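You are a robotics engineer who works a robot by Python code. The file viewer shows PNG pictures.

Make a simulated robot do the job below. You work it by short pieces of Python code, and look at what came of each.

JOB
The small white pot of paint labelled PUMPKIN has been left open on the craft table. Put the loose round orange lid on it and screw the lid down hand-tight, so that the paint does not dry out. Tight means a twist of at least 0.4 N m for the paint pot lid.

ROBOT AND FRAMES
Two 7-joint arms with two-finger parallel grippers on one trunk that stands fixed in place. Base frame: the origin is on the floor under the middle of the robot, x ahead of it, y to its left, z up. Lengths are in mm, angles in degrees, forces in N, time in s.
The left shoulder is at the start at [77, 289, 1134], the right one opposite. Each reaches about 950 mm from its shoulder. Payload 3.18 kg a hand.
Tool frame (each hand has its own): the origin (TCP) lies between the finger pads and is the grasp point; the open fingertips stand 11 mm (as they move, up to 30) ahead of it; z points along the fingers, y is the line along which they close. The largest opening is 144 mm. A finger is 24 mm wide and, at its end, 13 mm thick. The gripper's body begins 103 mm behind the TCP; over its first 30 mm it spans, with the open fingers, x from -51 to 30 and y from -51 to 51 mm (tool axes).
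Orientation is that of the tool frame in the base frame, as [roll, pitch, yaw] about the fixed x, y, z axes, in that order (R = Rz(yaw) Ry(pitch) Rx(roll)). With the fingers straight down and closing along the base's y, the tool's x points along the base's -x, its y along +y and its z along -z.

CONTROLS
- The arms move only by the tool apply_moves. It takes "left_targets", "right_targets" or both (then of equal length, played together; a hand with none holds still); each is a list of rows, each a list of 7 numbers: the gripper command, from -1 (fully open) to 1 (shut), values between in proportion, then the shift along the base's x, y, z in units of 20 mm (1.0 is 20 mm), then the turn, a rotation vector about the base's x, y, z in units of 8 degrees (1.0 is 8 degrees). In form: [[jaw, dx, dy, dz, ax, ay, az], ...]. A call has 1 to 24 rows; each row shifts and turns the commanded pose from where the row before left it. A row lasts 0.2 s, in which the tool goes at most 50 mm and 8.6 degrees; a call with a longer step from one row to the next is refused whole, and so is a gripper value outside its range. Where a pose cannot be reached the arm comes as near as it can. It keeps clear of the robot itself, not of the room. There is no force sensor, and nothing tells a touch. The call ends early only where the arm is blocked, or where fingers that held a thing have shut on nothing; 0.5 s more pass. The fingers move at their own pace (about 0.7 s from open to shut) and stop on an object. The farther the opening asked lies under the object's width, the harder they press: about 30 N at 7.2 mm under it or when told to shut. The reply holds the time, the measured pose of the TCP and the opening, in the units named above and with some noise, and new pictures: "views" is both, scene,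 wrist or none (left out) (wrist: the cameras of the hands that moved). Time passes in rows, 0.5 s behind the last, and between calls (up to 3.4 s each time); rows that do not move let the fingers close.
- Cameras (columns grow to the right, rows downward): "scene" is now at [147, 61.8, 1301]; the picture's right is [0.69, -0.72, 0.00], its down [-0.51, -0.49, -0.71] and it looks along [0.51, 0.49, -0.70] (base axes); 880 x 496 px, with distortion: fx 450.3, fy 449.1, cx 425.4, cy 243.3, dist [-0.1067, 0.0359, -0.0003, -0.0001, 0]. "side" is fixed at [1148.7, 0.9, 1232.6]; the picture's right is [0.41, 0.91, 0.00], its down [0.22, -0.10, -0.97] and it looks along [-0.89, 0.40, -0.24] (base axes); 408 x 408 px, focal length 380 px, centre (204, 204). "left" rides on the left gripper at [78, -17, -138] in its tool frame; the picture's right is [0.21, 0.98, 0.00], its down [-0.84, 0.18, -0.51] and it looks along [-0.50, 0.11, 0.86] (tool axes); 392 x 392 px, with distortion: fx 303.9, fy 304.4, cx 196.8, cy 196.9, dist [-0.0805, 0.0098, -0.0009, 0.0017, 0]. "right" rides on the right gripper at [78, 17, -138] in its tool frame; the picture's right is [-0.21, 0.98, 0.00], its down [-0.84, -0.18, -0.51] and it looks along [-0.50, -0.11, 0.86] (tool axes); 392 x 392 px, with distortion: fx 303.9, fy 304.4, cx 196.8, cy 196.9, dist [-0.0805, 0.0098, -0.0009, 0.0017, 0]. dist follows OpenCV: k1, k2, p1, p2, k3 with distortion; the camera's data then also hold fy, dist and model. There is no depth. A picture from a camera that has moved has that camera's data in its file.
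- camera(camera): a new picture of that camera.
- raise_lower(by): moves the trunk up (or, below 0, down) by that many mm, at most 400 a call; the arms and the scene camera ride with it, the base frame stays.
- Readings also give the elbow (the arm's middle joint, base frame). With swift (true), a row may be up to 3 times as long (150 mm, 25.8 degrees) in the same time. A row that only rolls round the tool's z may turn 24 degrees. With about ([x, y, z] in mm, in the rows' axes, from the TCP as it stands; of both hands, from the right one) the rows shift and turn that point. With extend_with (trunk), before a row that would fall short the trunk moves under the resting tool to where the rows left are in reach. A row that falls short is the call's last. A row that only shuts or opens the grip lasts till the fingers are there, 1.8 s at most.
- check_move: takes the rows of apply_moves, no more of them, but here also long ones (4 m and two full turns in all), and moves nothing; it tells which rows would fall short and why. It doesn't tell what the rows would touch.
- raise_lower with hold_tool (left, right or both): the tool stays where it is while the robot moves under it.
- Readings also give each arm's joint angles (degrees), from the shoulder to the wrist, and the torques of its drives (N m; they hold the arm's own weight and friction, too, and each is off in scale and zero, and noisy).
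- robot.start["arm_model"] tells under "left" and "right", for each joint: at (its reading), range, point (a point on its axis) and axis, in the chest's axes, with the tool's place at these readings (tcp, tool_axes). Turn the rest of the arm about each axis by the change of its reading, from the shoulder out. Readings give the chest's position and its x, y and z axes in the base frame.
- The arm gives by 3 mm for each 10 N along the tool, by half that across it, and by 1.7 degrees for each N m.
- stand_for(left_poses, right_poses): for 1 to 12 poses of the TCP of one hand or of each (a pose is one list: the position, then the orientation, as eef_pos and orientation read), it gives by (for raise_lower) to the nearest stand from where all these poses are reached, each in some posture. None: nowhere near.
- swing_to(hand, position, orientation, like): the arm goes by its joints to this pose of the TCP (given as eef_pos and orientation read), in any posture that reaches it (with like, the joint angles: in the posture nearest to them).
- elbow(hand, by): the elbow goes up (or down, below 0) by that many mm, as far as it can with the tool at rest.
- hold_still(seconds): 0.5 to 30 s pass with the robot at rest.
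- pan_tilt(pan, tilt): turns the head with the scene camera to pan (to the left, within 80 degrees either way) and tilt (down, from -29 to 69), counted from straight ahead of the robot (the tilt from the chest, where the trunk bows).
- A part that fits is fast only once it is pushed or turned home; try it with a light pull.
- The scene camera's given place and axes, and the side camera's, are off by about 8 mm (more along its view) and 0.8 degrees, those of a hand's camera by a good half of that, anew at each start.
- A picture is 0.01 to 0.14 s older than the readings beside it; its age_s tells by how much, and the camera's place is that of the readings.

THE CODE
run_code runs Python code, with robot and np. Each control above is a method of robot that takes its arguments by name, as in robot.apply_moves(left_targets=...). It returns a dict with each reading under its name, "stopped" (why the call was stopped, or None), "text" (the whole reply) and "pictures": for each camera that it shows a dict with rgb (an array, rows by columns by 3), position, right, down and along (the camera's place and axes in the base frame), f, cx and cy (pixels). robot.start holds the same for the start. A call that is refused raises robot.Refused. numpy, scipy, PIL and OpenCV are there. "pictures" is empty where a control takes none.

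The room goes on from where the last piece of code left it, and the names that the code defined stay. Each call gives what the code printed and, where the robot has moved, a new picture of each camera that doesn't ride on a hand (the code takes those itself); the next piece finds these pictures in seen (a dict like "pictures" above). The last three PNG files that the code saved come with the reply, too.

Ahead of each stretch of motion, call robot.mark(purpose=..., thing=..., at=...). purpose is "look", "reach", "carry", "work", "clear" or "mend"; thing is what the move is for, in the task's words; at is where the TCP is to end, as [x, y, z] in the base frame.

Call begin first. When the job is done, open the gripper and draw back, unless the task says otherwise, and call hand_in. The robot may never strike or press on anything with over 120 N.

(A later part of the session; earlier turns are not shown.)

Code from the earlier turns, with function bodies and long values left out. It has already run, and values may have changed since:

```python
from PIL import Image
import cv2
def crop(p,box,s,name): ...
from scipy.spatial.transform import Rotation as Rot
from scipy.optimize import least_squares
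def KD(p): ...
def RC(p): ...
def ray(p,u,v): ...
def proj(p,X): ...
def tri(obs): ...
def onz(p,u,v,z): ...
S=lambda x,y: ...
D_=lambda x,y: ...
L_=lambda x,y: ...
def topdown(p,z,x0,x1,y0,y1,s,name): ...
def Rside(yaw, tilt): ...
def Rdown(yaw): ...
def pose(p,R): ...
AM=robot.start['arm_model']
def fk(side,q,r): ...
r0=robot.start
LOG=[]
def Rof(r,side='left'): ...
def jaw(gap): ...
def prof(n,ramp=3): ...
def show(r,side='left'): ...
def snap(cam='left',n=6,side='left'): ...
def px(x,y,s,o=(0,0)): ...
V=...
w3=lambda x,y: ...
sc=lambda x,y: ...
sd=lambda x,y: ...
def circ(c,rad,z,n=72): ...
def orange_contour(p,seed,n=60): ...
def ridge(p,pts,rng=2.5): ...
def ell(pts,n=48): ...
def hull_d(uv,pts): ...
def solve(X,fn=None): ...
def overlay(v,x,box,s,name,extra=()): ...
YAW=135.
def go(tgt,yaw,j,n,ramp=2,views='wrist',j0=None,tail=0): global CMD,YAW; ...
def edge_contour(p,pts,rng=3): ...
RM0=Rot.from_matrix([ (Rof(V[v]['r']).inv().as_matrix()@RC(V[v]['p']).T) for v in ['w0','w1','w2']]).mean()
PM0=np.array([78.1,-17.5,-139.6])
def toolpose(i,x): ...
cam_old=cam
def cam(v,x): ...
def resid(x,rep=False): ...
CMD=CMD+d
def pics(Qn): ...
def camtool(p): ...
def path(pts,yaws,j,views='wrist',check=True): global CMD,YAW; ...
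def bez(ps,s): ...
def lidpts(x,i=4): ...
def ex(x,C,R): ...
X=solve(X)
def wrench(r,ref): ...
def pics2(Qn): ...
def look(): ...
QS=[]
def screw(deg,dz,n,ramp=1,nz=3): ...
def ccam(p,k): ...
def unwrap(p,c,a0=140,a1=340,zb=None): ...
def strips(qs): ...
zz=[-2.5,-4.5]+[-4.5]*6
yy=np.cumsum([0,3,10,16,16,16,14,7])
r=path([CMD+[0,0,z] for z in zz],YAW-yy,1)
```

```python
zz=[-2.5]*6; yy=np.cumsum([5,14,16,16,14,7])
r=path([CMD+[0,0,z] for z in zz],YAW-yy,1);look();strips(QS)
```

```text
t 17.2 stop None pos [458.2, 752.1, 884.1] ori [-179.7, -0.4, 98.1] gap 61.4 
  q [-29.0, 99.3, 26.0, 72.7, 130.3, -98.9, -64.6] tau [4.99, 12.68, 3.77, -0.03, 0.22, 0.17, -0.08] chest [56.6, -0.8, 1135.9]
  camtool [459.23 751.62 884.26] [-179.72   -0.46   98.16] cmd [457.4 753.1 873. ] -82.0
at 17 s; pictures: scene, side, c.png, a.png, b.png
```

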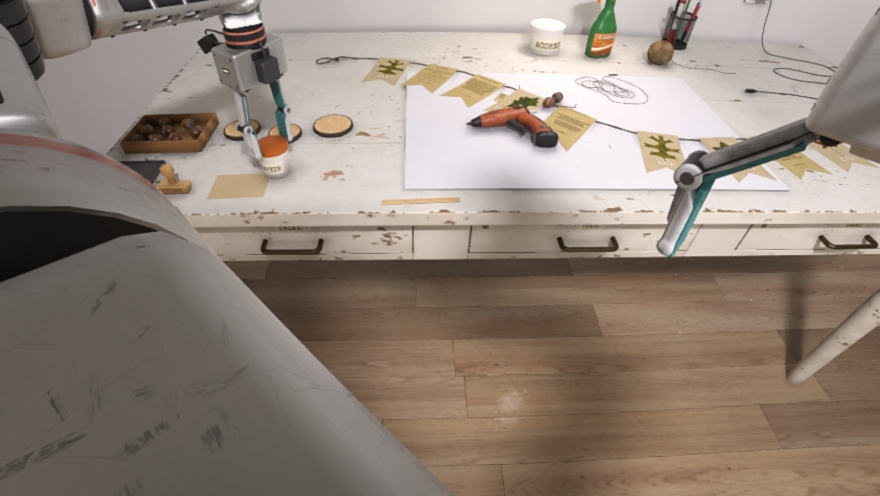

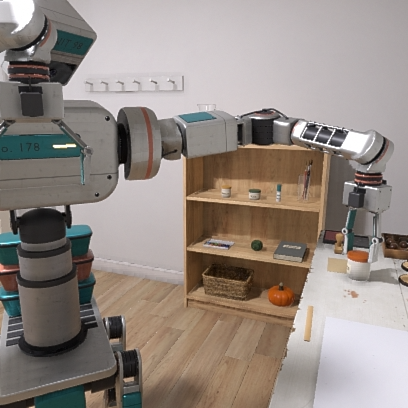

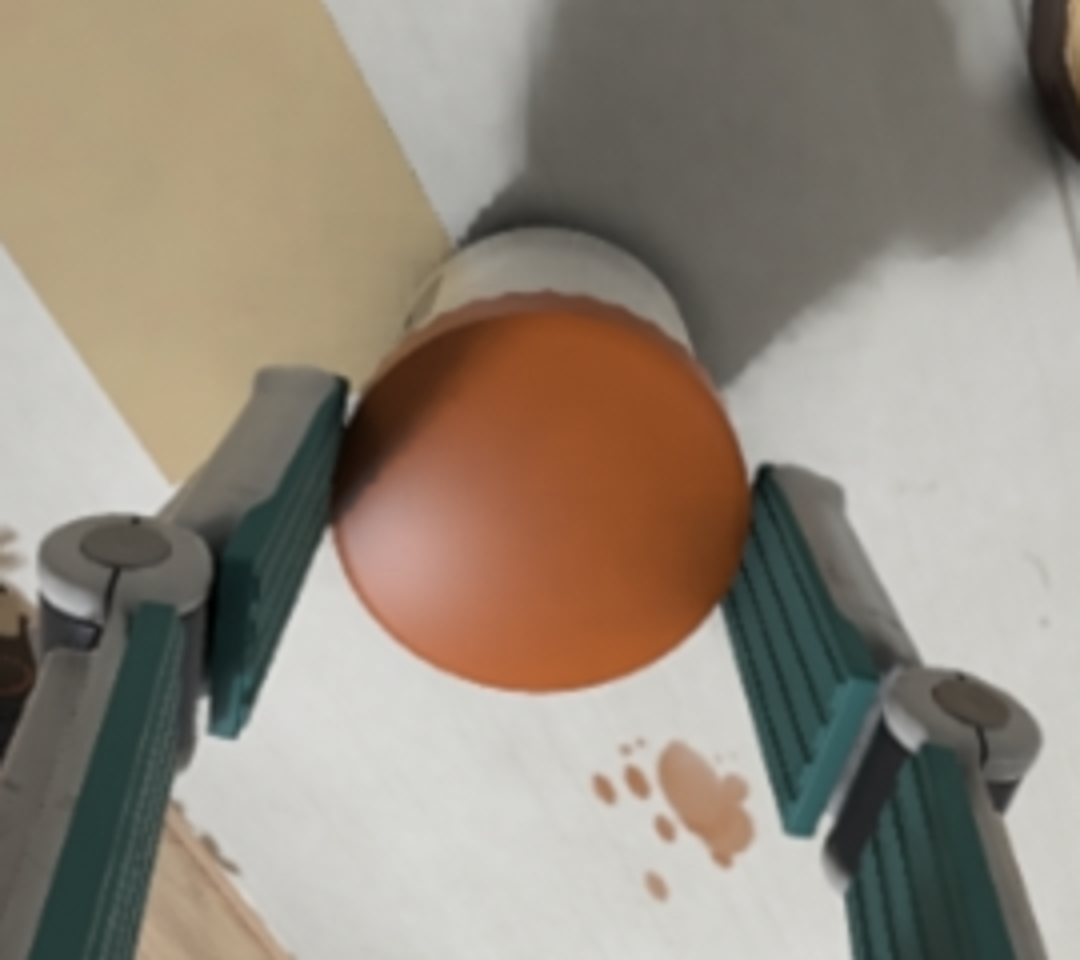

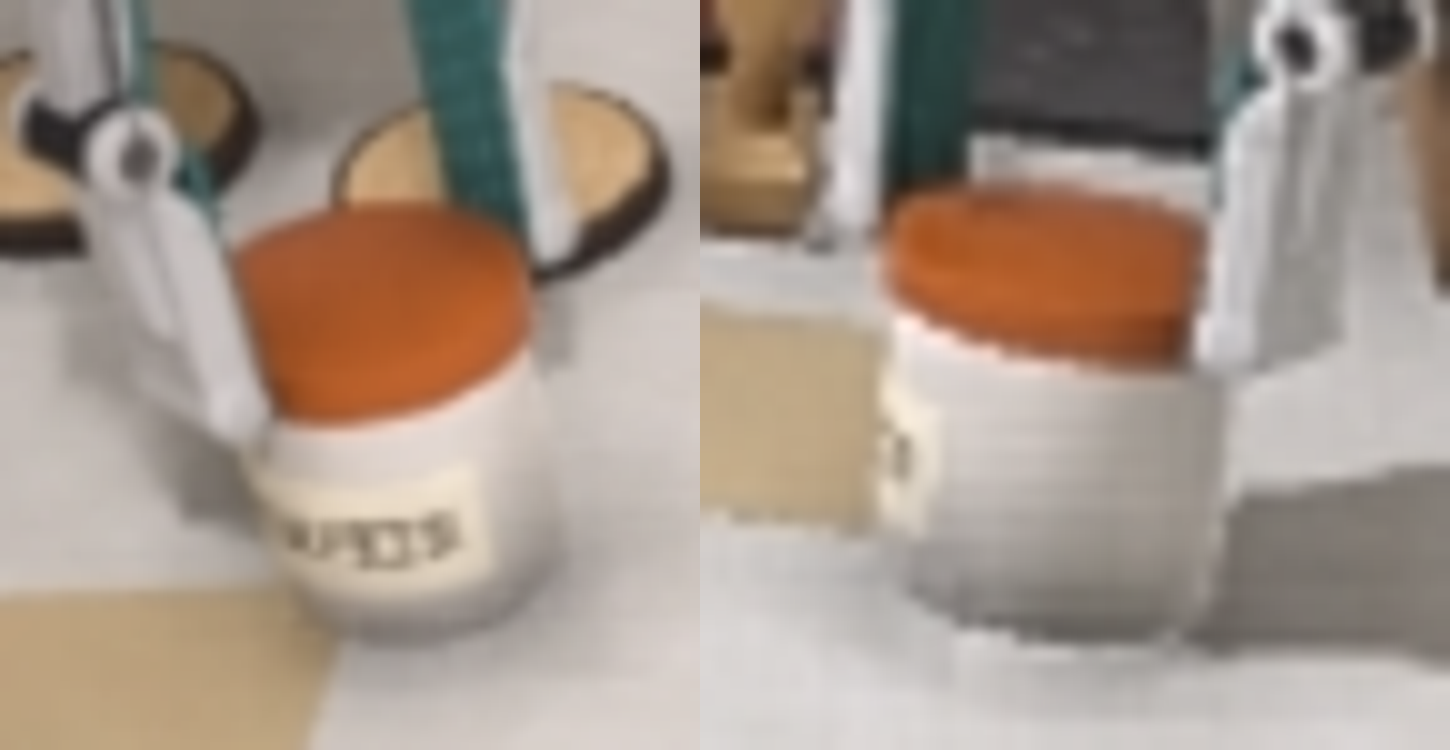

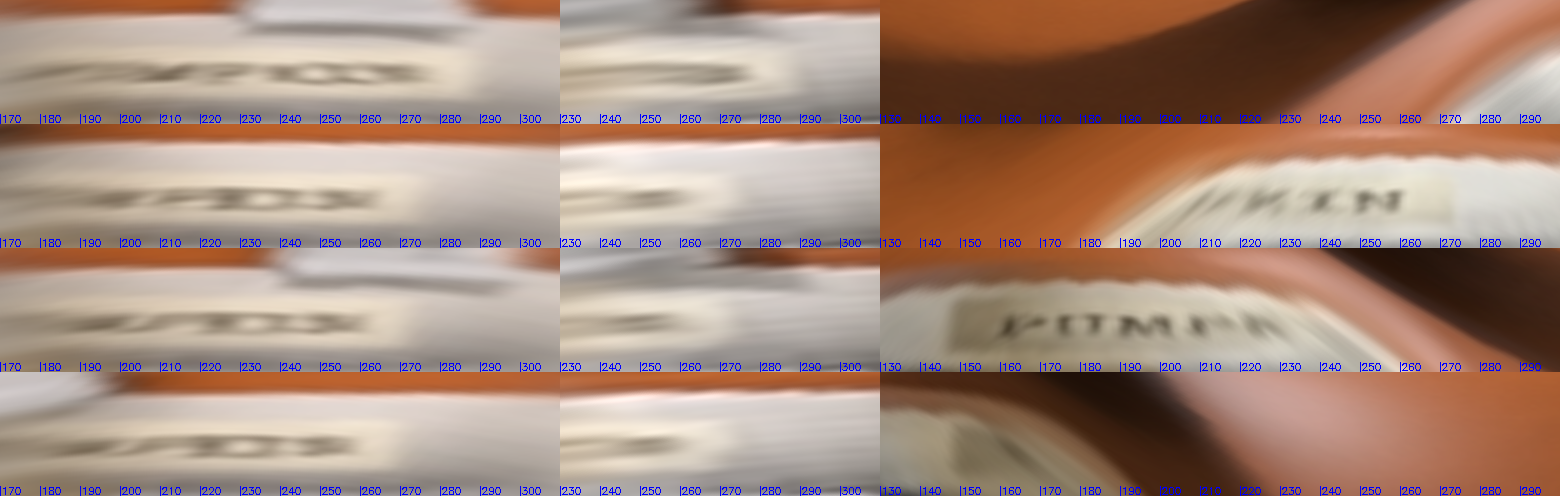

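```python
r=path([CMD+[.8,-.5,-1.5]]*3,YAW-np.cumsum([7,14,9]),1)
for i in range(4):
    if r['left_joint torques'][6]<-0.17 or r['stopped'] or r['left_joint angles'][6]<-150: break
    r=path([CMD]*2,YAW-np.cumsum([9,8]),1)
look();strips(QS[-3:])
```

```text
t 18.2 stop None pos [459.0, 750.2, 883.7] ori [-179.5, -0.2, 68.6] gap 61.4 
  q [-30.8, 99.2, 28.1, 72.8, 130.1, -99.2, -93.8] tau [4.9, 11.68, 4.1, -1.43, -0.96, 0.28, -0.21] chest [56.1, -2.2, 1135.5]
  camtool [459.21 748.97 881.99] [-179.46   -0.31   68.52] cmd [458.2 752.6 871.5] -112.0
at 18 s; pictures: scene, side, c.png, a.png, b.png
```

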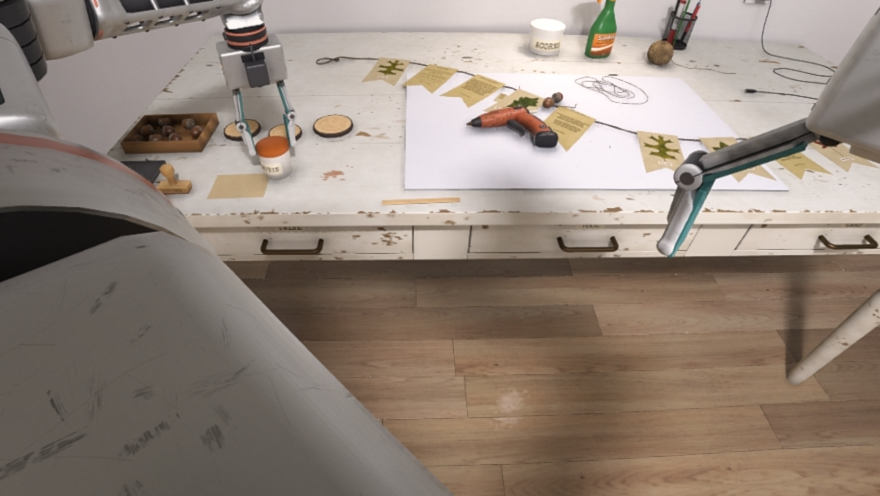

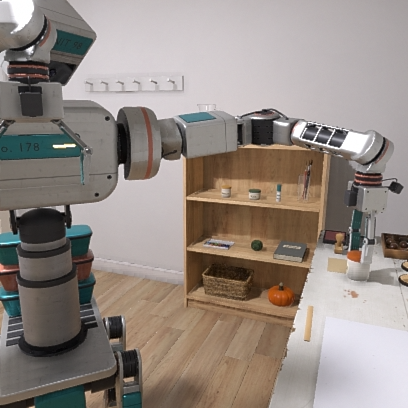

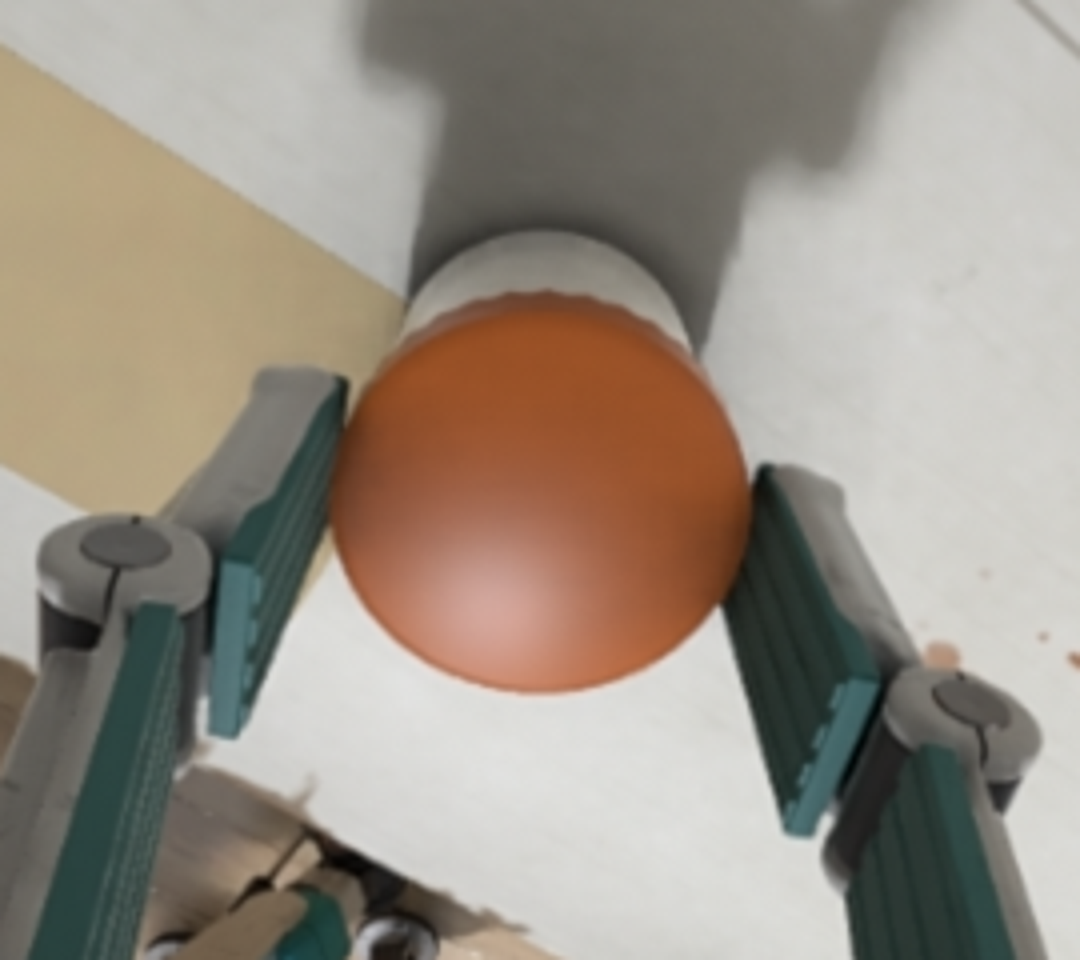

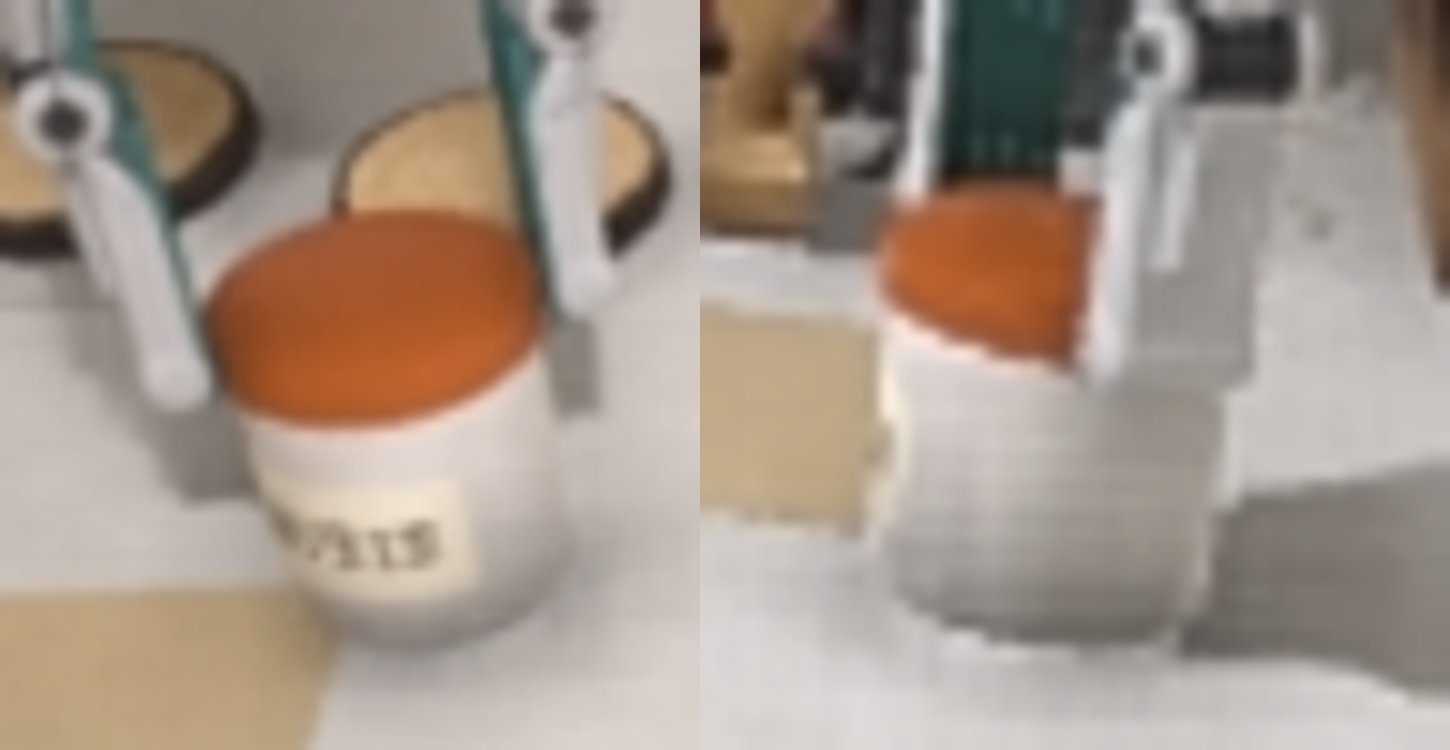

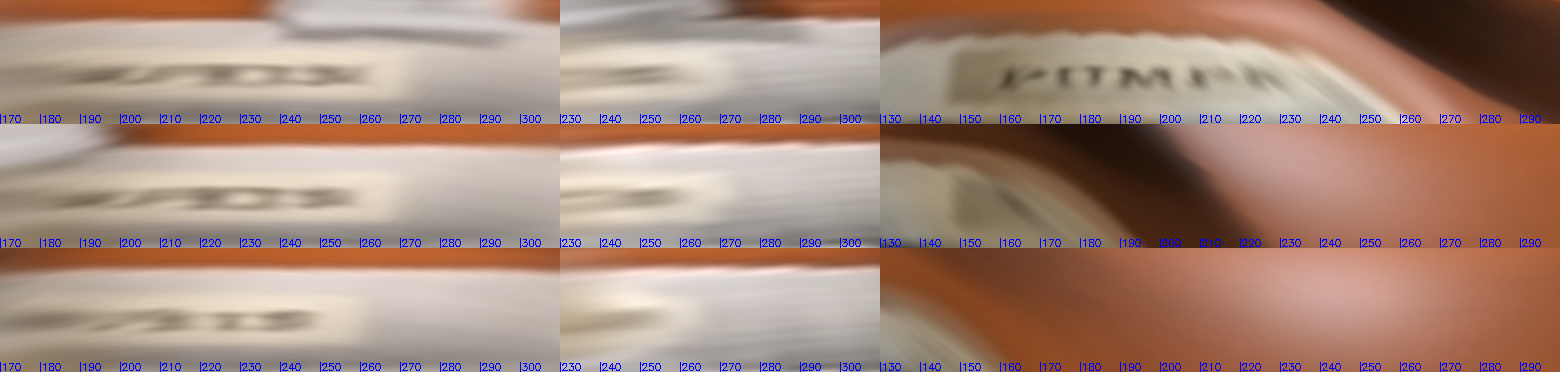

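```python
rl=LOG[-1];show(rl,'right')
def ik_path(side,q,r,poses):
    lo,hi=np.array(AM[side]['range']).T;out=[]
    for p,R in poses:
        q0=np.clip(np.array(q,float),lo+.01,hi-.01)
        def f(q):
            t,Rm,_,_=fk(side,q,r);return np.r_[t-p,200*(Rot.from_matrix(Rm)*R.inv()).as_rotvec(),.05*(q-q0)]
        s=least_squares(f,q0,bounds=(lo,hi),max_nfev=25);q=s.x;out.append(np.r_[q,np.linalg.norm(s.fun[:6])])
    return np.array(out)
pr=np.array(rl['right_eef_pos']);Rr=Rof(rl,'right')
for H in [(500,330,940),(520,400,920),(480,280,980)]:
  for yaw in [50,70,90]:
    for roll in [0,180]:
        Rg=Rside(yaw,0)*Rot.from_euler('z',roll,degrees=True);rv=(Rg*Rr.inv()).as_rotvec();z=Rg.apply([0,0,1])
        pre=np.array(H)-70*z
        rows=[[0,*((pre-pr)/20),*(np.degrees(rv)/8)],[0,*(70*z/20),0,0,0]]
        tx=robot.check_move(right_targets=rows)['text']
        o=ik_path('right',rl['right_joint angles'],rl,[(pr+(pre-pr)*s,Rot.from_rotvec(rv*s)*Rr) for s in np.linspace(.2,1,5)]+[(np.array(H),Rg)])
        print(H,yaw,roll,round(np.degrees(np.linalg.norm(rv))),o[-1].round(),tx[:170])
```

```text
t 18.2 stop None pos [418.3, 1.5, 1103.9] ori [179.9, -0.1, -179.8] gap 143.3 
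  q [126.0, 11.4, -85.3, 99.5, -99.7, 116.7, -128.5] tau [14.0, 2.36, 8.75, -4.57, -0.12, -0.05, 0.13] chest [56.1, -2.2, 1135.5]
(500, 330, 940) 50 0 145 [  17.  -23.  -47.   89. -164.   22.  -34.   32.] every row is in reach
(500, 330, 940) 50 180 100 [ 120.  -23. -117.   90. -164.   52.  -82.   93.] right hand would fall short: row 1, 2 (row 1: the arm would meet the robot's body; short by 116.0 mm and 36.0 degrees; another posture of the arm reaches the last pose; w
(500, 330, 940) 70 0 132 [  32.  -15.  -52.   88. -149.   32.  -33.    0.] every row is in reach
(500, 330, 940) 70 180 109 [  47.   -7.  -67.   88. -164.   21. -172.    1.] right hand would fall short: row 1, 2 (row 1: joint 5 at its end (1 is at the shoulder); short by 117.0 mm and 41.0 degrees; another posture of the arm reaches the last p
(500, 330, 940) 90 0 120 [ 50.  -9. -58.  75. -93.  37. -71.   0.] every row is in reach
(500, 330, 940) 90 180 120 [  77.   -3.  -95.   75. -153.  -15. -129.    0.] every row is in reach
(520, 400, 920) 50 0 145 [  33.  -23.  -55.   71. -164.   12.  -13.   47.] right hand would fall short: row 2 (row 2: the arm would meet the robot's body; short by 57.0 mm and 0.0 degrees; no clear posture reaches the last pose from here; with e
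(520, 400, 920) 50 180 100 [  94.  -23. -104.   68. -164.   36. -111.   91.] right hand would fall short: row 1, 2 (row 1: the arm would meet the robot's body; short by 160.0 mm and 40.0 degrees; no clear posture reaches the last pose from here; i
(520, 400, 920) 70 0 132 [  40.  -23.  -56.   68. -137.   19.  -36.    0.] every row is in reach
(520, 400, 920) 70 180 109 [  50.  -18.  -69.   68. -161.   11. -171.    0.] right hand would fall short: row 1, 2 (row 1: joint 5 at its end (1 is at the shoulder); short by 143.0 mm and 41.0 degrees; the last pose is in reach with the trunk move
(520, 400, 920) 90 0 120 [ 55. -22. -58.  50. -77.  38. -92.   0.] right hand would fall short: row 2 (row 2: the arm would meet the robot's body; short by 12.0 mm and 0.0 degrees; the last pose is in reach with the trunk moved by -50.0 
(520, 400, 920) 90 180 120 [  76.  -18.  -99.   50. -152.  -26. -121.    0.] right hand would fall short: row 2 (row 2: the arm would meet the robot's body; short by 5.0 mm and 0.0 degrees; the last pose is in reach with the trunk moved by -50.0 m
(480, 280, 980) 50 0 145 [   8.  -23.  -44.  103. -164.   32.  -45.   33.] every row is in reach
(480, 280, 980) 50 180 100 [ 136.  -23. -118.  103. -164.   60.  -68.   87.] right hand would fall short: row 1, 2 (row 1: joint 5 at its end (1 is at the shoulder); short by 85.0 mm and 33.0 degrees; another posture of the arm reaches the last po
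(480, 280, 980) 70 0 132 [  31.   -9.  -51.  103. -157.   41.  -25.    0.] every row is in reach
(480, 280, 980) 70 180 109 [  47.    0.  -66.  102. -164.   29. -172.    6.] right hand would fall short: row 1, 2 (row 1: joint 5 at its end (1 is at the shoulder); short by 88.0 mm and 39.0 degrees; another posture of the arm reaches the last po
(480, 280, 980) 90 0 120 [  51.   -1.  -59.   91. -102.   36.  -54.    0.] every row is in reach
(480, 280, 980) 90 180 120 [  79.    7.  -93.   91. -150.   -8. -134.    0.] every row is in reach
at 18 s; pictures: scene, side
```

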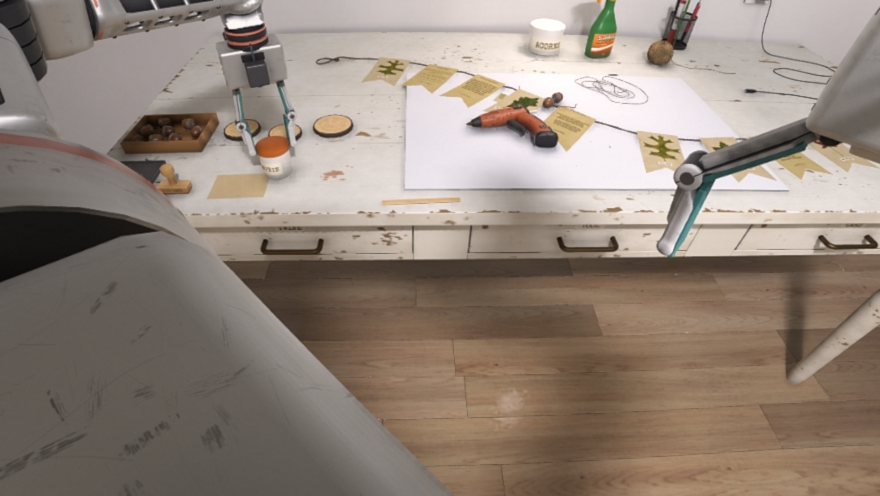

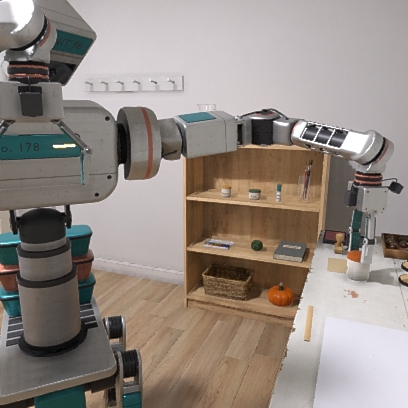

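```python
H=np.array([490,310,960.])
robot.mark(purpose='carry',thing='paint pot with its lid',at=[490,310,1019])
r=path([CMD+[0,0,z] for z in [7,14,21,28]],[YAW]*4,1);look();strips(QS[-3:])
```

```text
t 19.6 stop None pos [456.5, 753.3, 899.7] ori [-179.5, -0.4, 68.4] gap 61.4 
  q [-30.3, 97.6, 32.5, 73.3, 129.8, -104.8, -91.2] tau [14.81, 20.12, 11.31, -1.31, -0.16, 0.02, 0.0] chest [57.9, 1.1, 1136.4]
  camtool [458.87 751.82 899.93] [-179.58   -0.23   68.34] cmd [458.2 752.6 899.5] -112.0
at 20 s; pictures: scene, side, c.png, a.png, b.png
```

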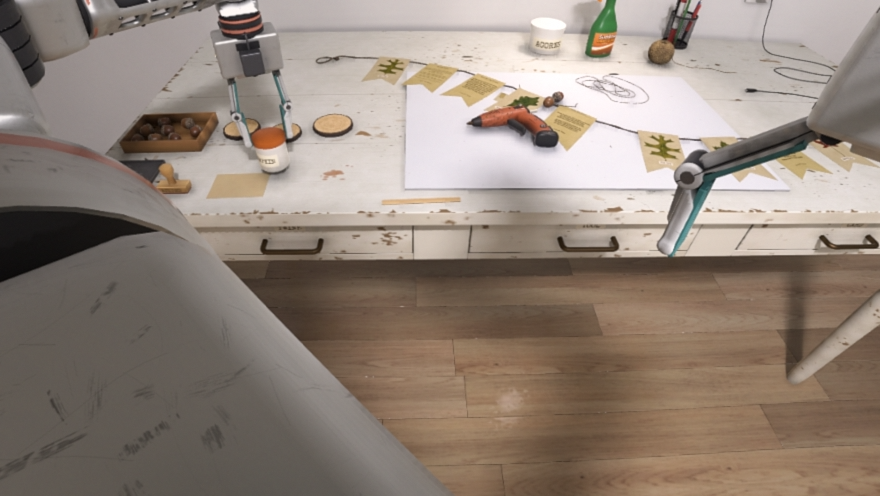

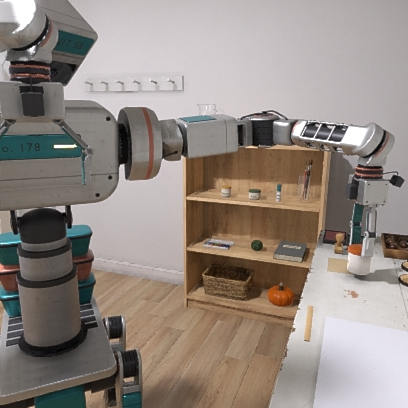

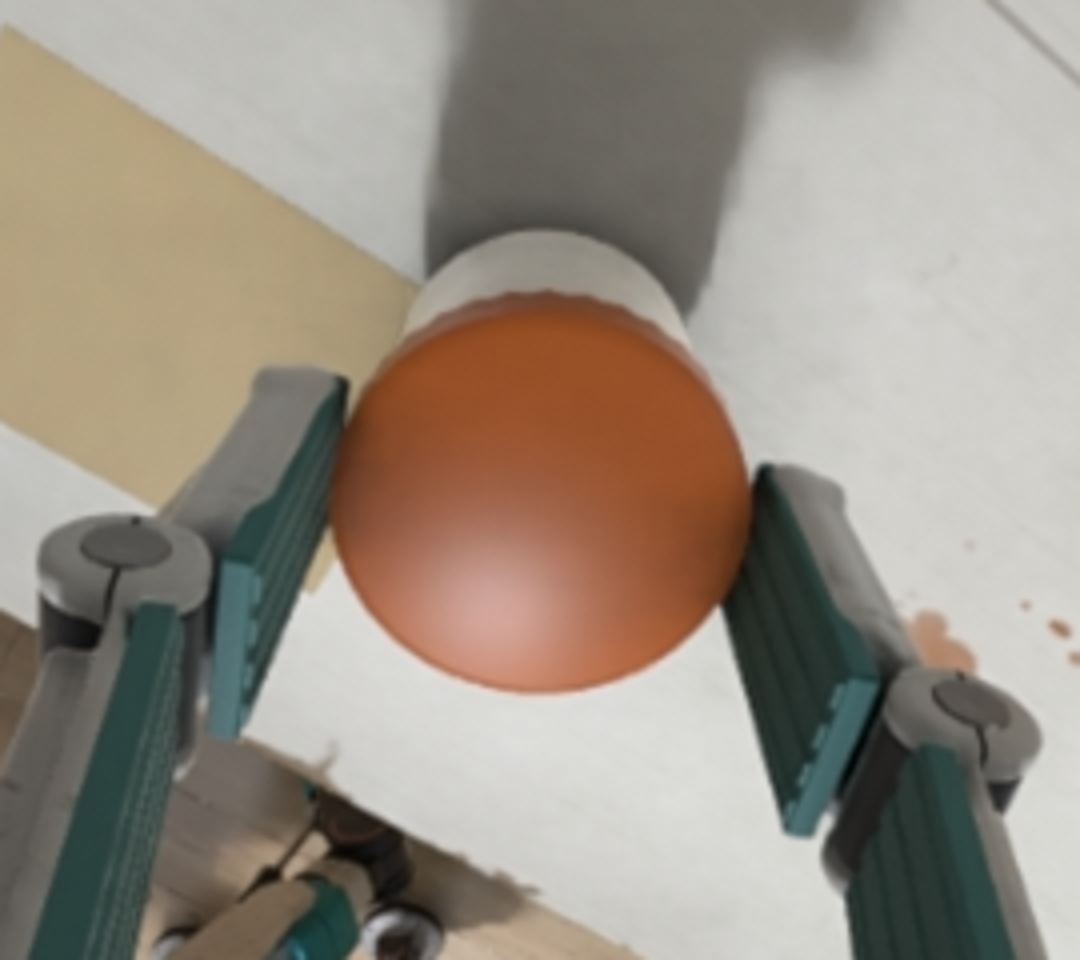

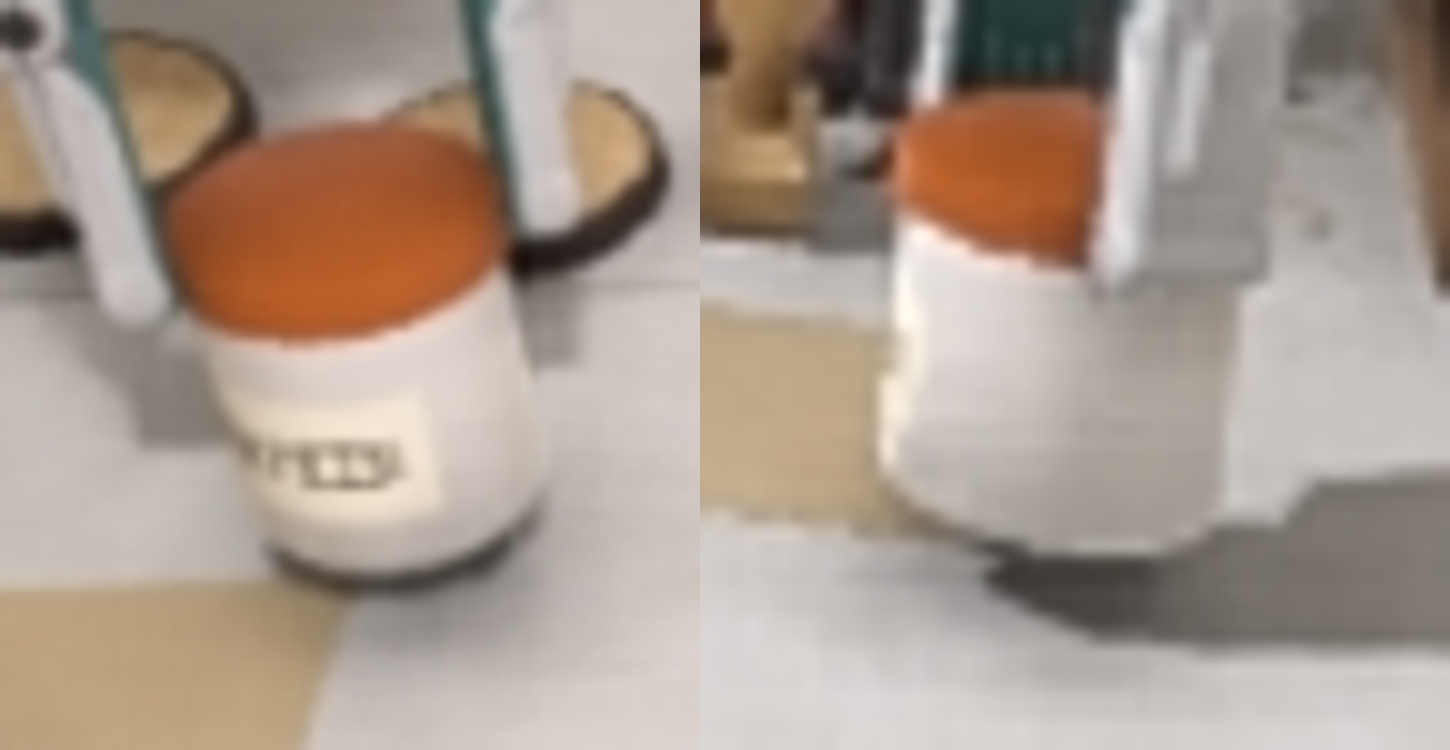

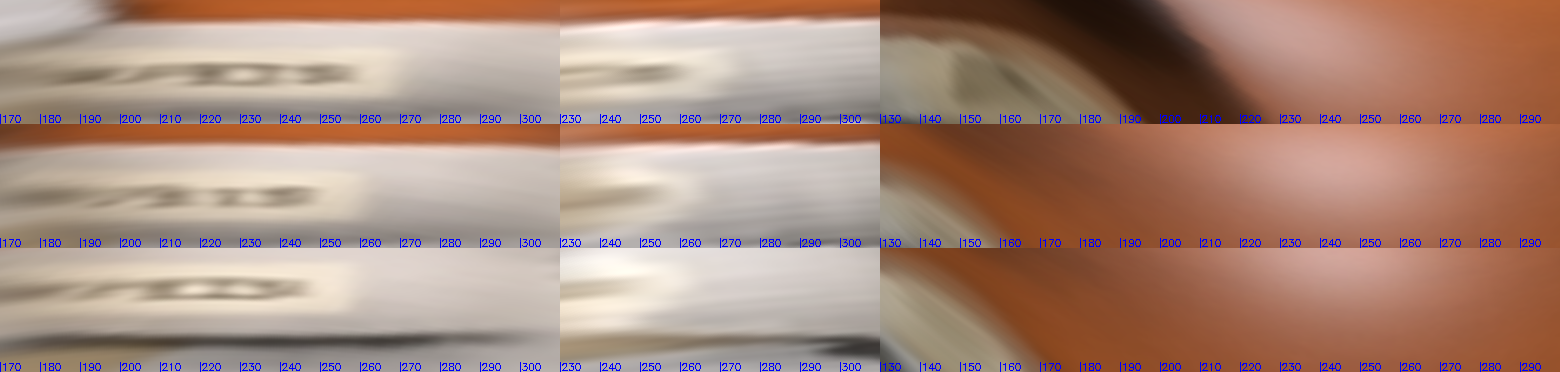

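```python
rl=LOG[-1]
pr=np.array([419.2,4.2,1103.6]);Rr=Rof(r0,'right')
Rg=Rside(85,0);rv=np.degrees((Rg*Rr.inv()).as_rotvec());zg=Rg.apply([0,0,1])
N=22
sl=np.r_[np.cumsum(prof(17,3)),np.ones(N-17)]
endL=H+[0,0,59]
PL=np.array([bez([CMD,CMD+[5,-60,90],endL+[-10,150,0],endL],s) for s in sl])
yl=YAW+28*sl
tl,Rl=camtool(QS[-1]['left']);e=np.degrees((Rdown(YAW)*Rl.inv()).as_rotvec());print(e)
sr=np.cumsum(np.r_[[.3,.6,.9],np.ones(N-7),[.9,.7,.5,.25]]);sr/=sr[-1]
PR=np.array([bez([pr,H-zg*230+[0,0,5],H-zg*170,H-zg*90,H],s) for s in sr])
so=np.r_[np.cumsum(prof(17,2)),np.ones(N-17)]
dL=np.diff(np.vstack([CMD,PL]),axis=0);dR=np.diff(np.vstack([pr,PR]),axis=0)
dsl=np.diff(np.r_[0,sl]);dso=np.diff(np.r_[0,so])
rowsL=[[1,*(a/20),e[0]*s/8*.7,e[1]*s/8*.7,28*s/8] for a,s in zip(dL,dsl)]
rowsR=[[-1+(jaw(90)+1)*min(c,1),*(a/20),*(rv*s/8)] for a,s,c in zip(dR,dso,so)]
print(np.c_[PL,PR,np.linalg.norm(PR-PL+[0,0,59],axis=1),np.linalg.norm(dL,axis=1),np.linalg.norm(rv)*dso].round(1))
tx=robot.check_move(left_targets=rowsL,right_targets=rowsR)['text'];print(tx)
```

```text
[-0.37 -0.3  -0.34]
[[ 458.5  749.2  904.3  422.3    9.  1095.1  782.1    5.8    2.7]
 [ 459.1  741.5  913.4  428.2   18.4 1079.3  757.9   12.     5.5]
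 [ 460.2  727.7  926.4  436.    32.3 1058.2  721.5   19.     8.2]
 [ 461.9  705.4  942.1  443.6   47.3 1038.1  676.3   27.3    8.2]
 [ 463.9  679.2  956.1  450.1   62.1 1021.3  629.6   29.8    8.2]
 [ 466.1  649.7  968.6  455.7   76.8 1007.4  581.3   32.1    8.2]
 [ 468.4  617.4  979.4  460.5   91.5  996.   531.4   34.1    8.2]
 [ 470.9  583.   988.8  464.5  106.2  986.7  480.2   35.8    8.2]
 [ 473.5  546.8  996.8  468.   121.   979.4  427.9   37.1    8.2]
 [ 476.2  509.6 1003.5  471.   135.9  973.7  374.8   37.9    8.2]
 [ 478.9  471.8 1008.8  473.6  151.1  969.4  321.3   38.3    8.2]
 [ 481.5  434.  1013.   475.9  166.6  966.1  267.7   38.1    8.2]
 [ 484.1  396.8 1016.   477.9  182.4  963.8  214.6   37.4    8.2]
 [ 486.6  360.7 1017.9  479.7  198.5  962.2  162.4   36.2    8.2]
 [ 488.3  334.8 1018.7  481.4  215.1  961.2  119.9   26.     8.2]
 [ 489.5  318.1 1019.   483.1  232.   960.6   86.4   16.7    5.5]
 [ 490.   310.  1019.   484.6  249.3  960.2   61.     8.1    2.7]
 [ 490.   310.  1019.   486.2  267.   960.1   43.2    0.     0. ]
 [ 490.   310.  1019.   487.7  283.2  960.    26.9    0.     0. ]
 [ 490.   310.  1019.   488.8  296.   960.    14.     0.     0. ]
 [ 490.   310.  1019.   489.6  305.3  960.     4.7    0.     0. ]
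 [ 490.   310.  1019.   490.   310.   960.     0.     0.     0. ]]
every row is in reach
at 20 s; pictures: scene, side
```

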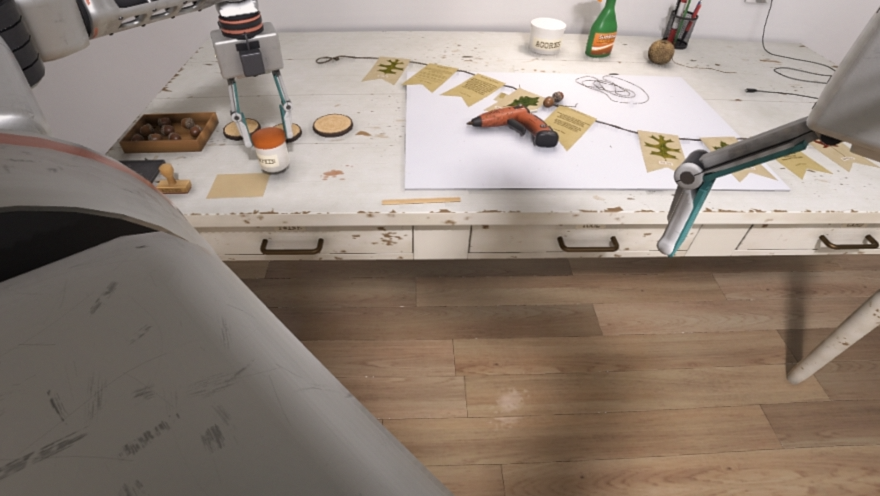

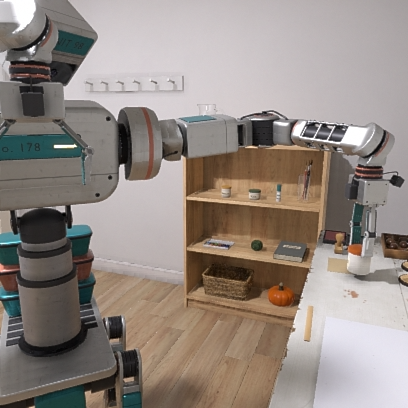

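```python
N=17;sr=np.cumsum(prof(N,3))
PR=np.array([bez([pr,H-zg*220+[0,0,10],H-zg*150,H-zg*70],s) for s in sr]);dR=np.diff(np.vstack([pr,PR]),axis=0)
rowsR=[[-1+(jaw(90)+1)*min(c,1),*(a/20),*(rv*s/8)] for a,s,c in zip(dR,dso,so)]
tx=robot.check_move(left_targets=rowsL[:N],right_targets=rowsR)['text'];print(tx)
assert 'every row' in tx
r=robot.apply_moves(left_targets=rowsL[:N],right_targets=rowsR,views='wrist');show(r);show(r,'right');LOG.append(r)
CMD=endL.copy();YAW=YAW+28
QR=snap('right',3);crop(QR,(0,0,392,392),3,'a.png');crop(snap('left',3),(0,0,392,392),3,'c.png')
print(np.degrees((Rg*Rof(r,'right').inv()).as_rotvec()))
```

```text
every row is in reach
t 23.5 stop None pos [490.2, 309.1, 1019.8] ori [180.0, 0.2, 96.2] gap 61.4 
  q [-26.6, 134.5, 41.0, 114.0, 148.5, -88.6, -10.3] tau [21.54, 7.96, 9.99, -5.41, -0.14, 0.0, -0.02] chest [57.8, 1.0, 1136.6]
t 23.5 stop None pos [483.1, 239.6, 959.1] ori [-149.3, -89.8, 54.3] gap 90.4 
  q [45.3, 5.1, -57.4, 98.4, -109.9, 34.1, -46.8] tau [13.21, -5.06, 6.52, 11.35, 0.25, -0.55, 0.11] chest [57.8, 1.0, 1136.6]
[ 0.16 -0.12  0.  ]
at 24 s; pictures: scene, side, a.png, c.png
```

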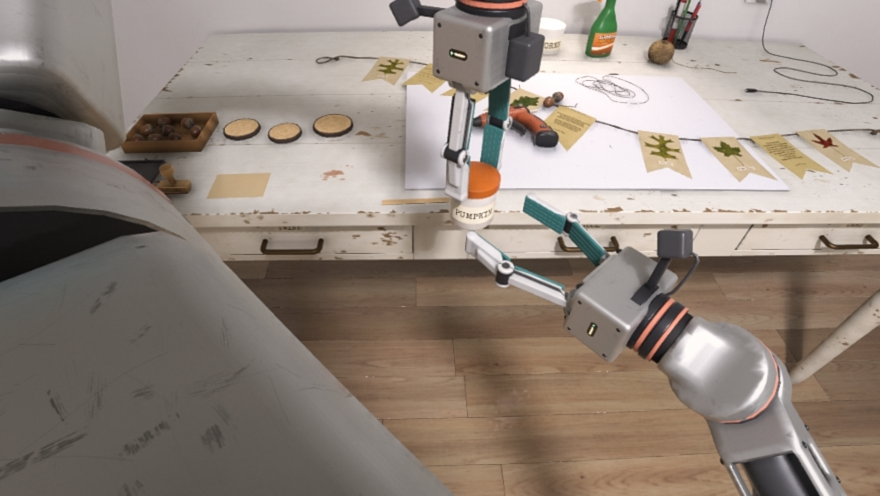

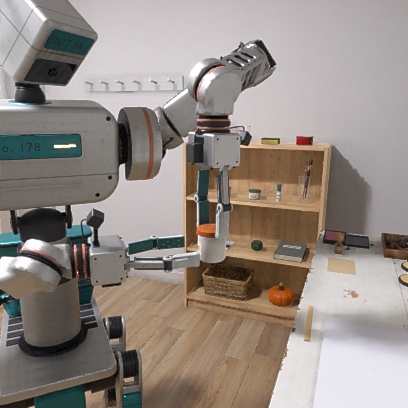

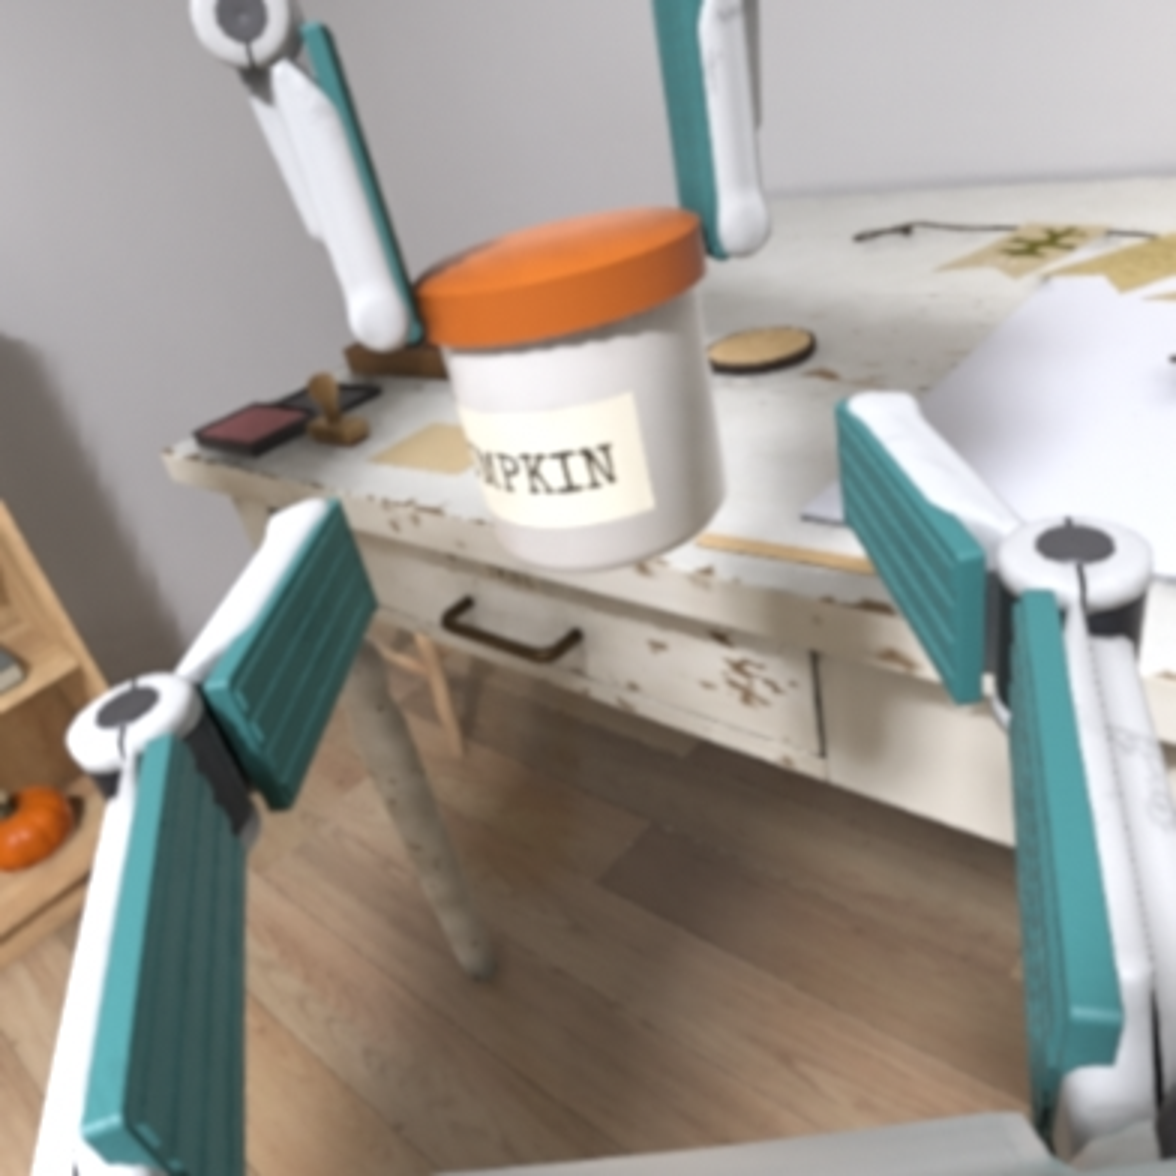

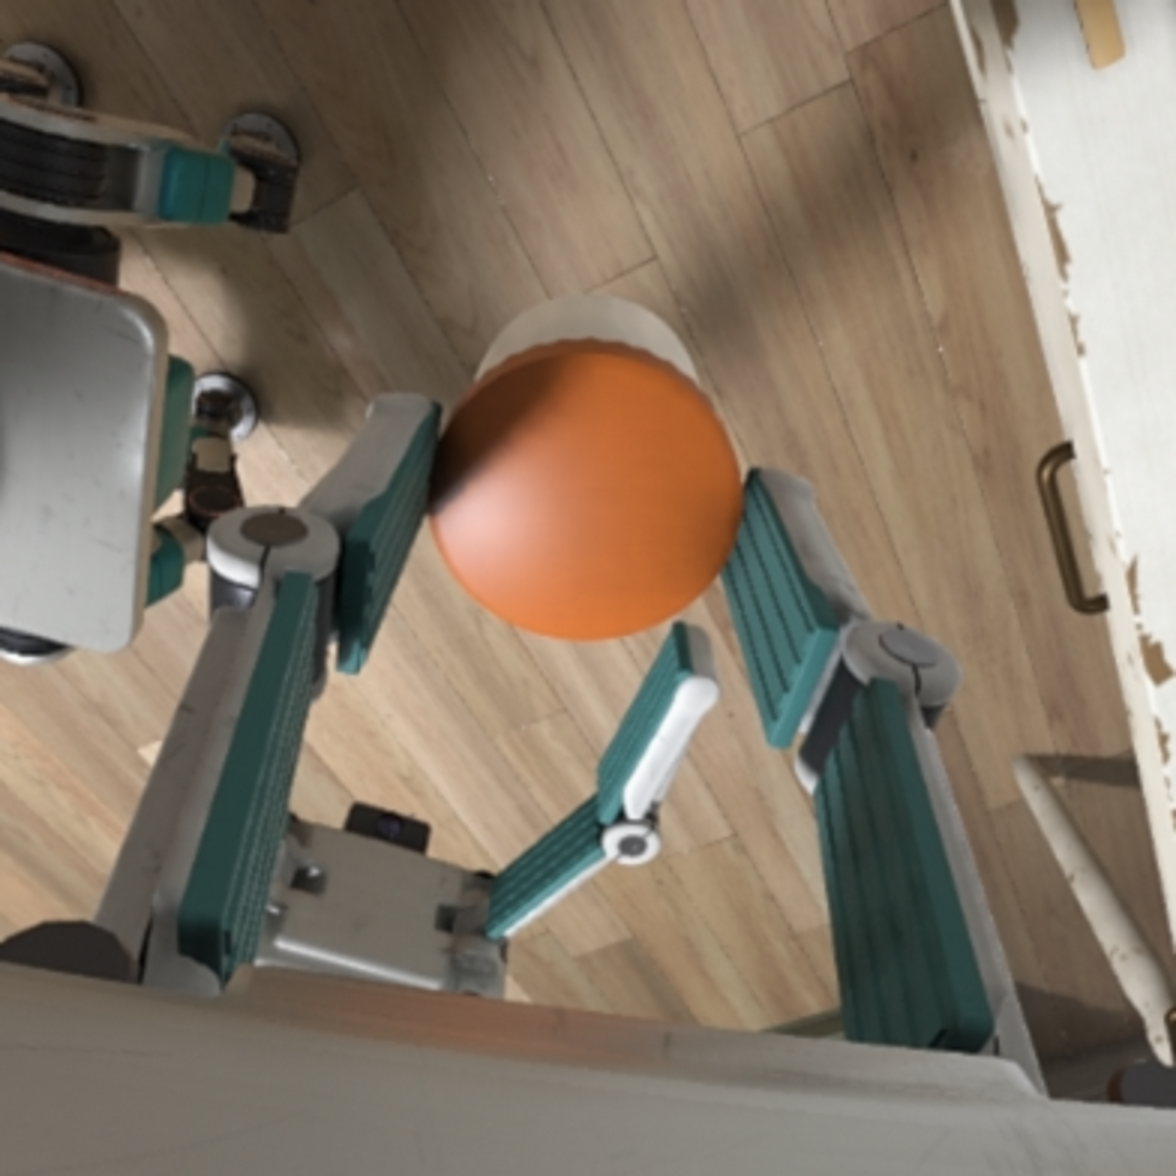

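```python
pl=ccam(r['pictures']['left'],'w');tl,Rl=camtool(r['pictures']['left'])
tr=(np.array(r['right_eef_pos'])+fk('right',r['right_joint angles'],r)[0]+H-70*zg)/3;RR=Rof(r,'right')
print(tl,tr,H-70*zg)
for a in (1,-1):
    print((proj(pl,tr+RR.apply([a*11.6,45.4,26.4]))+.5)*3,(proj(pl,tr+RR.apply([a*11.6,46.4,26.4]))+.5)*3)
potc=tl+Rl.apply([-.6,0,59]);print('pot in right tool',RR.inv().apply(potc-tr))
crop(r['pictures']['left'],(190,190,260,290),9,'c.png')
```

```text
[ 491.14  308.38 1017.07] [483.65 240.2  959.91] [483.9  240.27 960.  ]
[[682.63 669.87]] [[686.24 671.17]]
[[674.99 619.06]] [[678.32 620.31]]
pot in right tool [-1.63  1.6  67.88]
at 24 s; pictures: c.png
```

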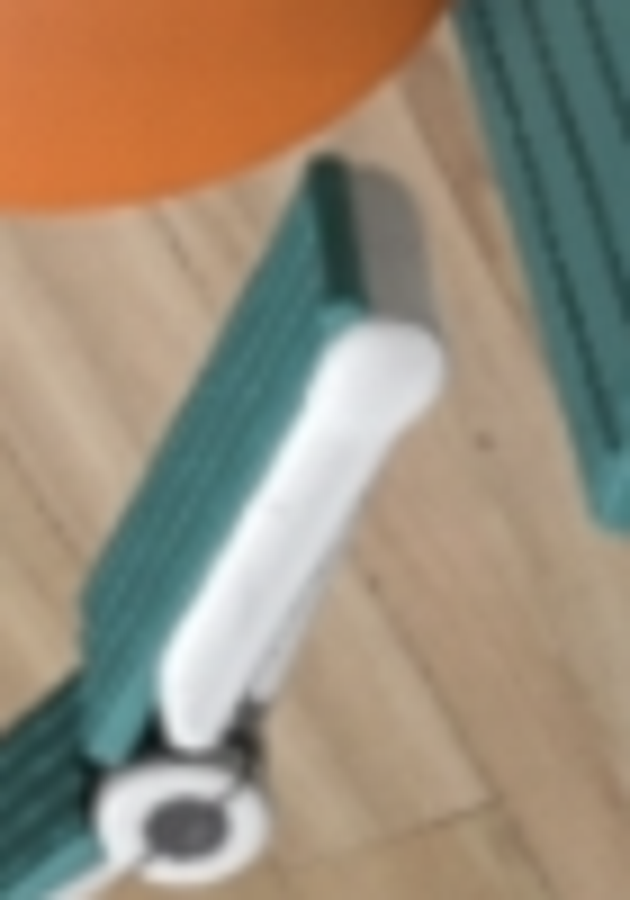

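```python
d=Rg.apply([0,1.4,66]);CMDR=H-70*zg+d
robot.mark(purpose='reach',thing='paint pot',at=[float(v) for v in CMDR.round()])
rows=[[jaw(g),*(d*x/20),0,0,0] for x,g in zip([.18,.3,.28,.17,.07],[90,88,82,74,66])]+[[1,0,0,0,0,0,0]]
rfree=r
r=robot.apply_moves(right_targets=rows,views='wrist');show(r);show(r,'right');LOG.append(r)
RP=[snap('right',4)];LP=[snap('left',4)];rgrip=r
crop(RP[-1],(0,0,392,392),3,'a.png');crop(LP[-1],(0,0,392,392),3,'c.png')
```

```text
t 25.9 stop None pos [489.8, 309.4, 1020.0] ori [179.8, 0.2, 96.1] gap 61.4 
  q [-26.4, 134.3, 41.0, 114.2, 148.2, -88.4, -10.4] tau [21.37, 7.86, 9.53, -4.91, 0.21, 0.0, 0.07] chest [57.7, 1.0, 1136.7]
t 25.9 stop None pos [489.6, 305.3, 959.4] ori [-114.3, -89.6, 19.4] gap 54.1 
  q [49.6, -3.2, -61.7, 87.6, -107.6, 29.0, -47.0] tau [13.76, -7.02, 7.02, 11.47, 0.15, -0.64, 0.04] chest [57.7, 1.0, 1136.7]
at 26 s; pictures: scene, side, a.png, c.png
```

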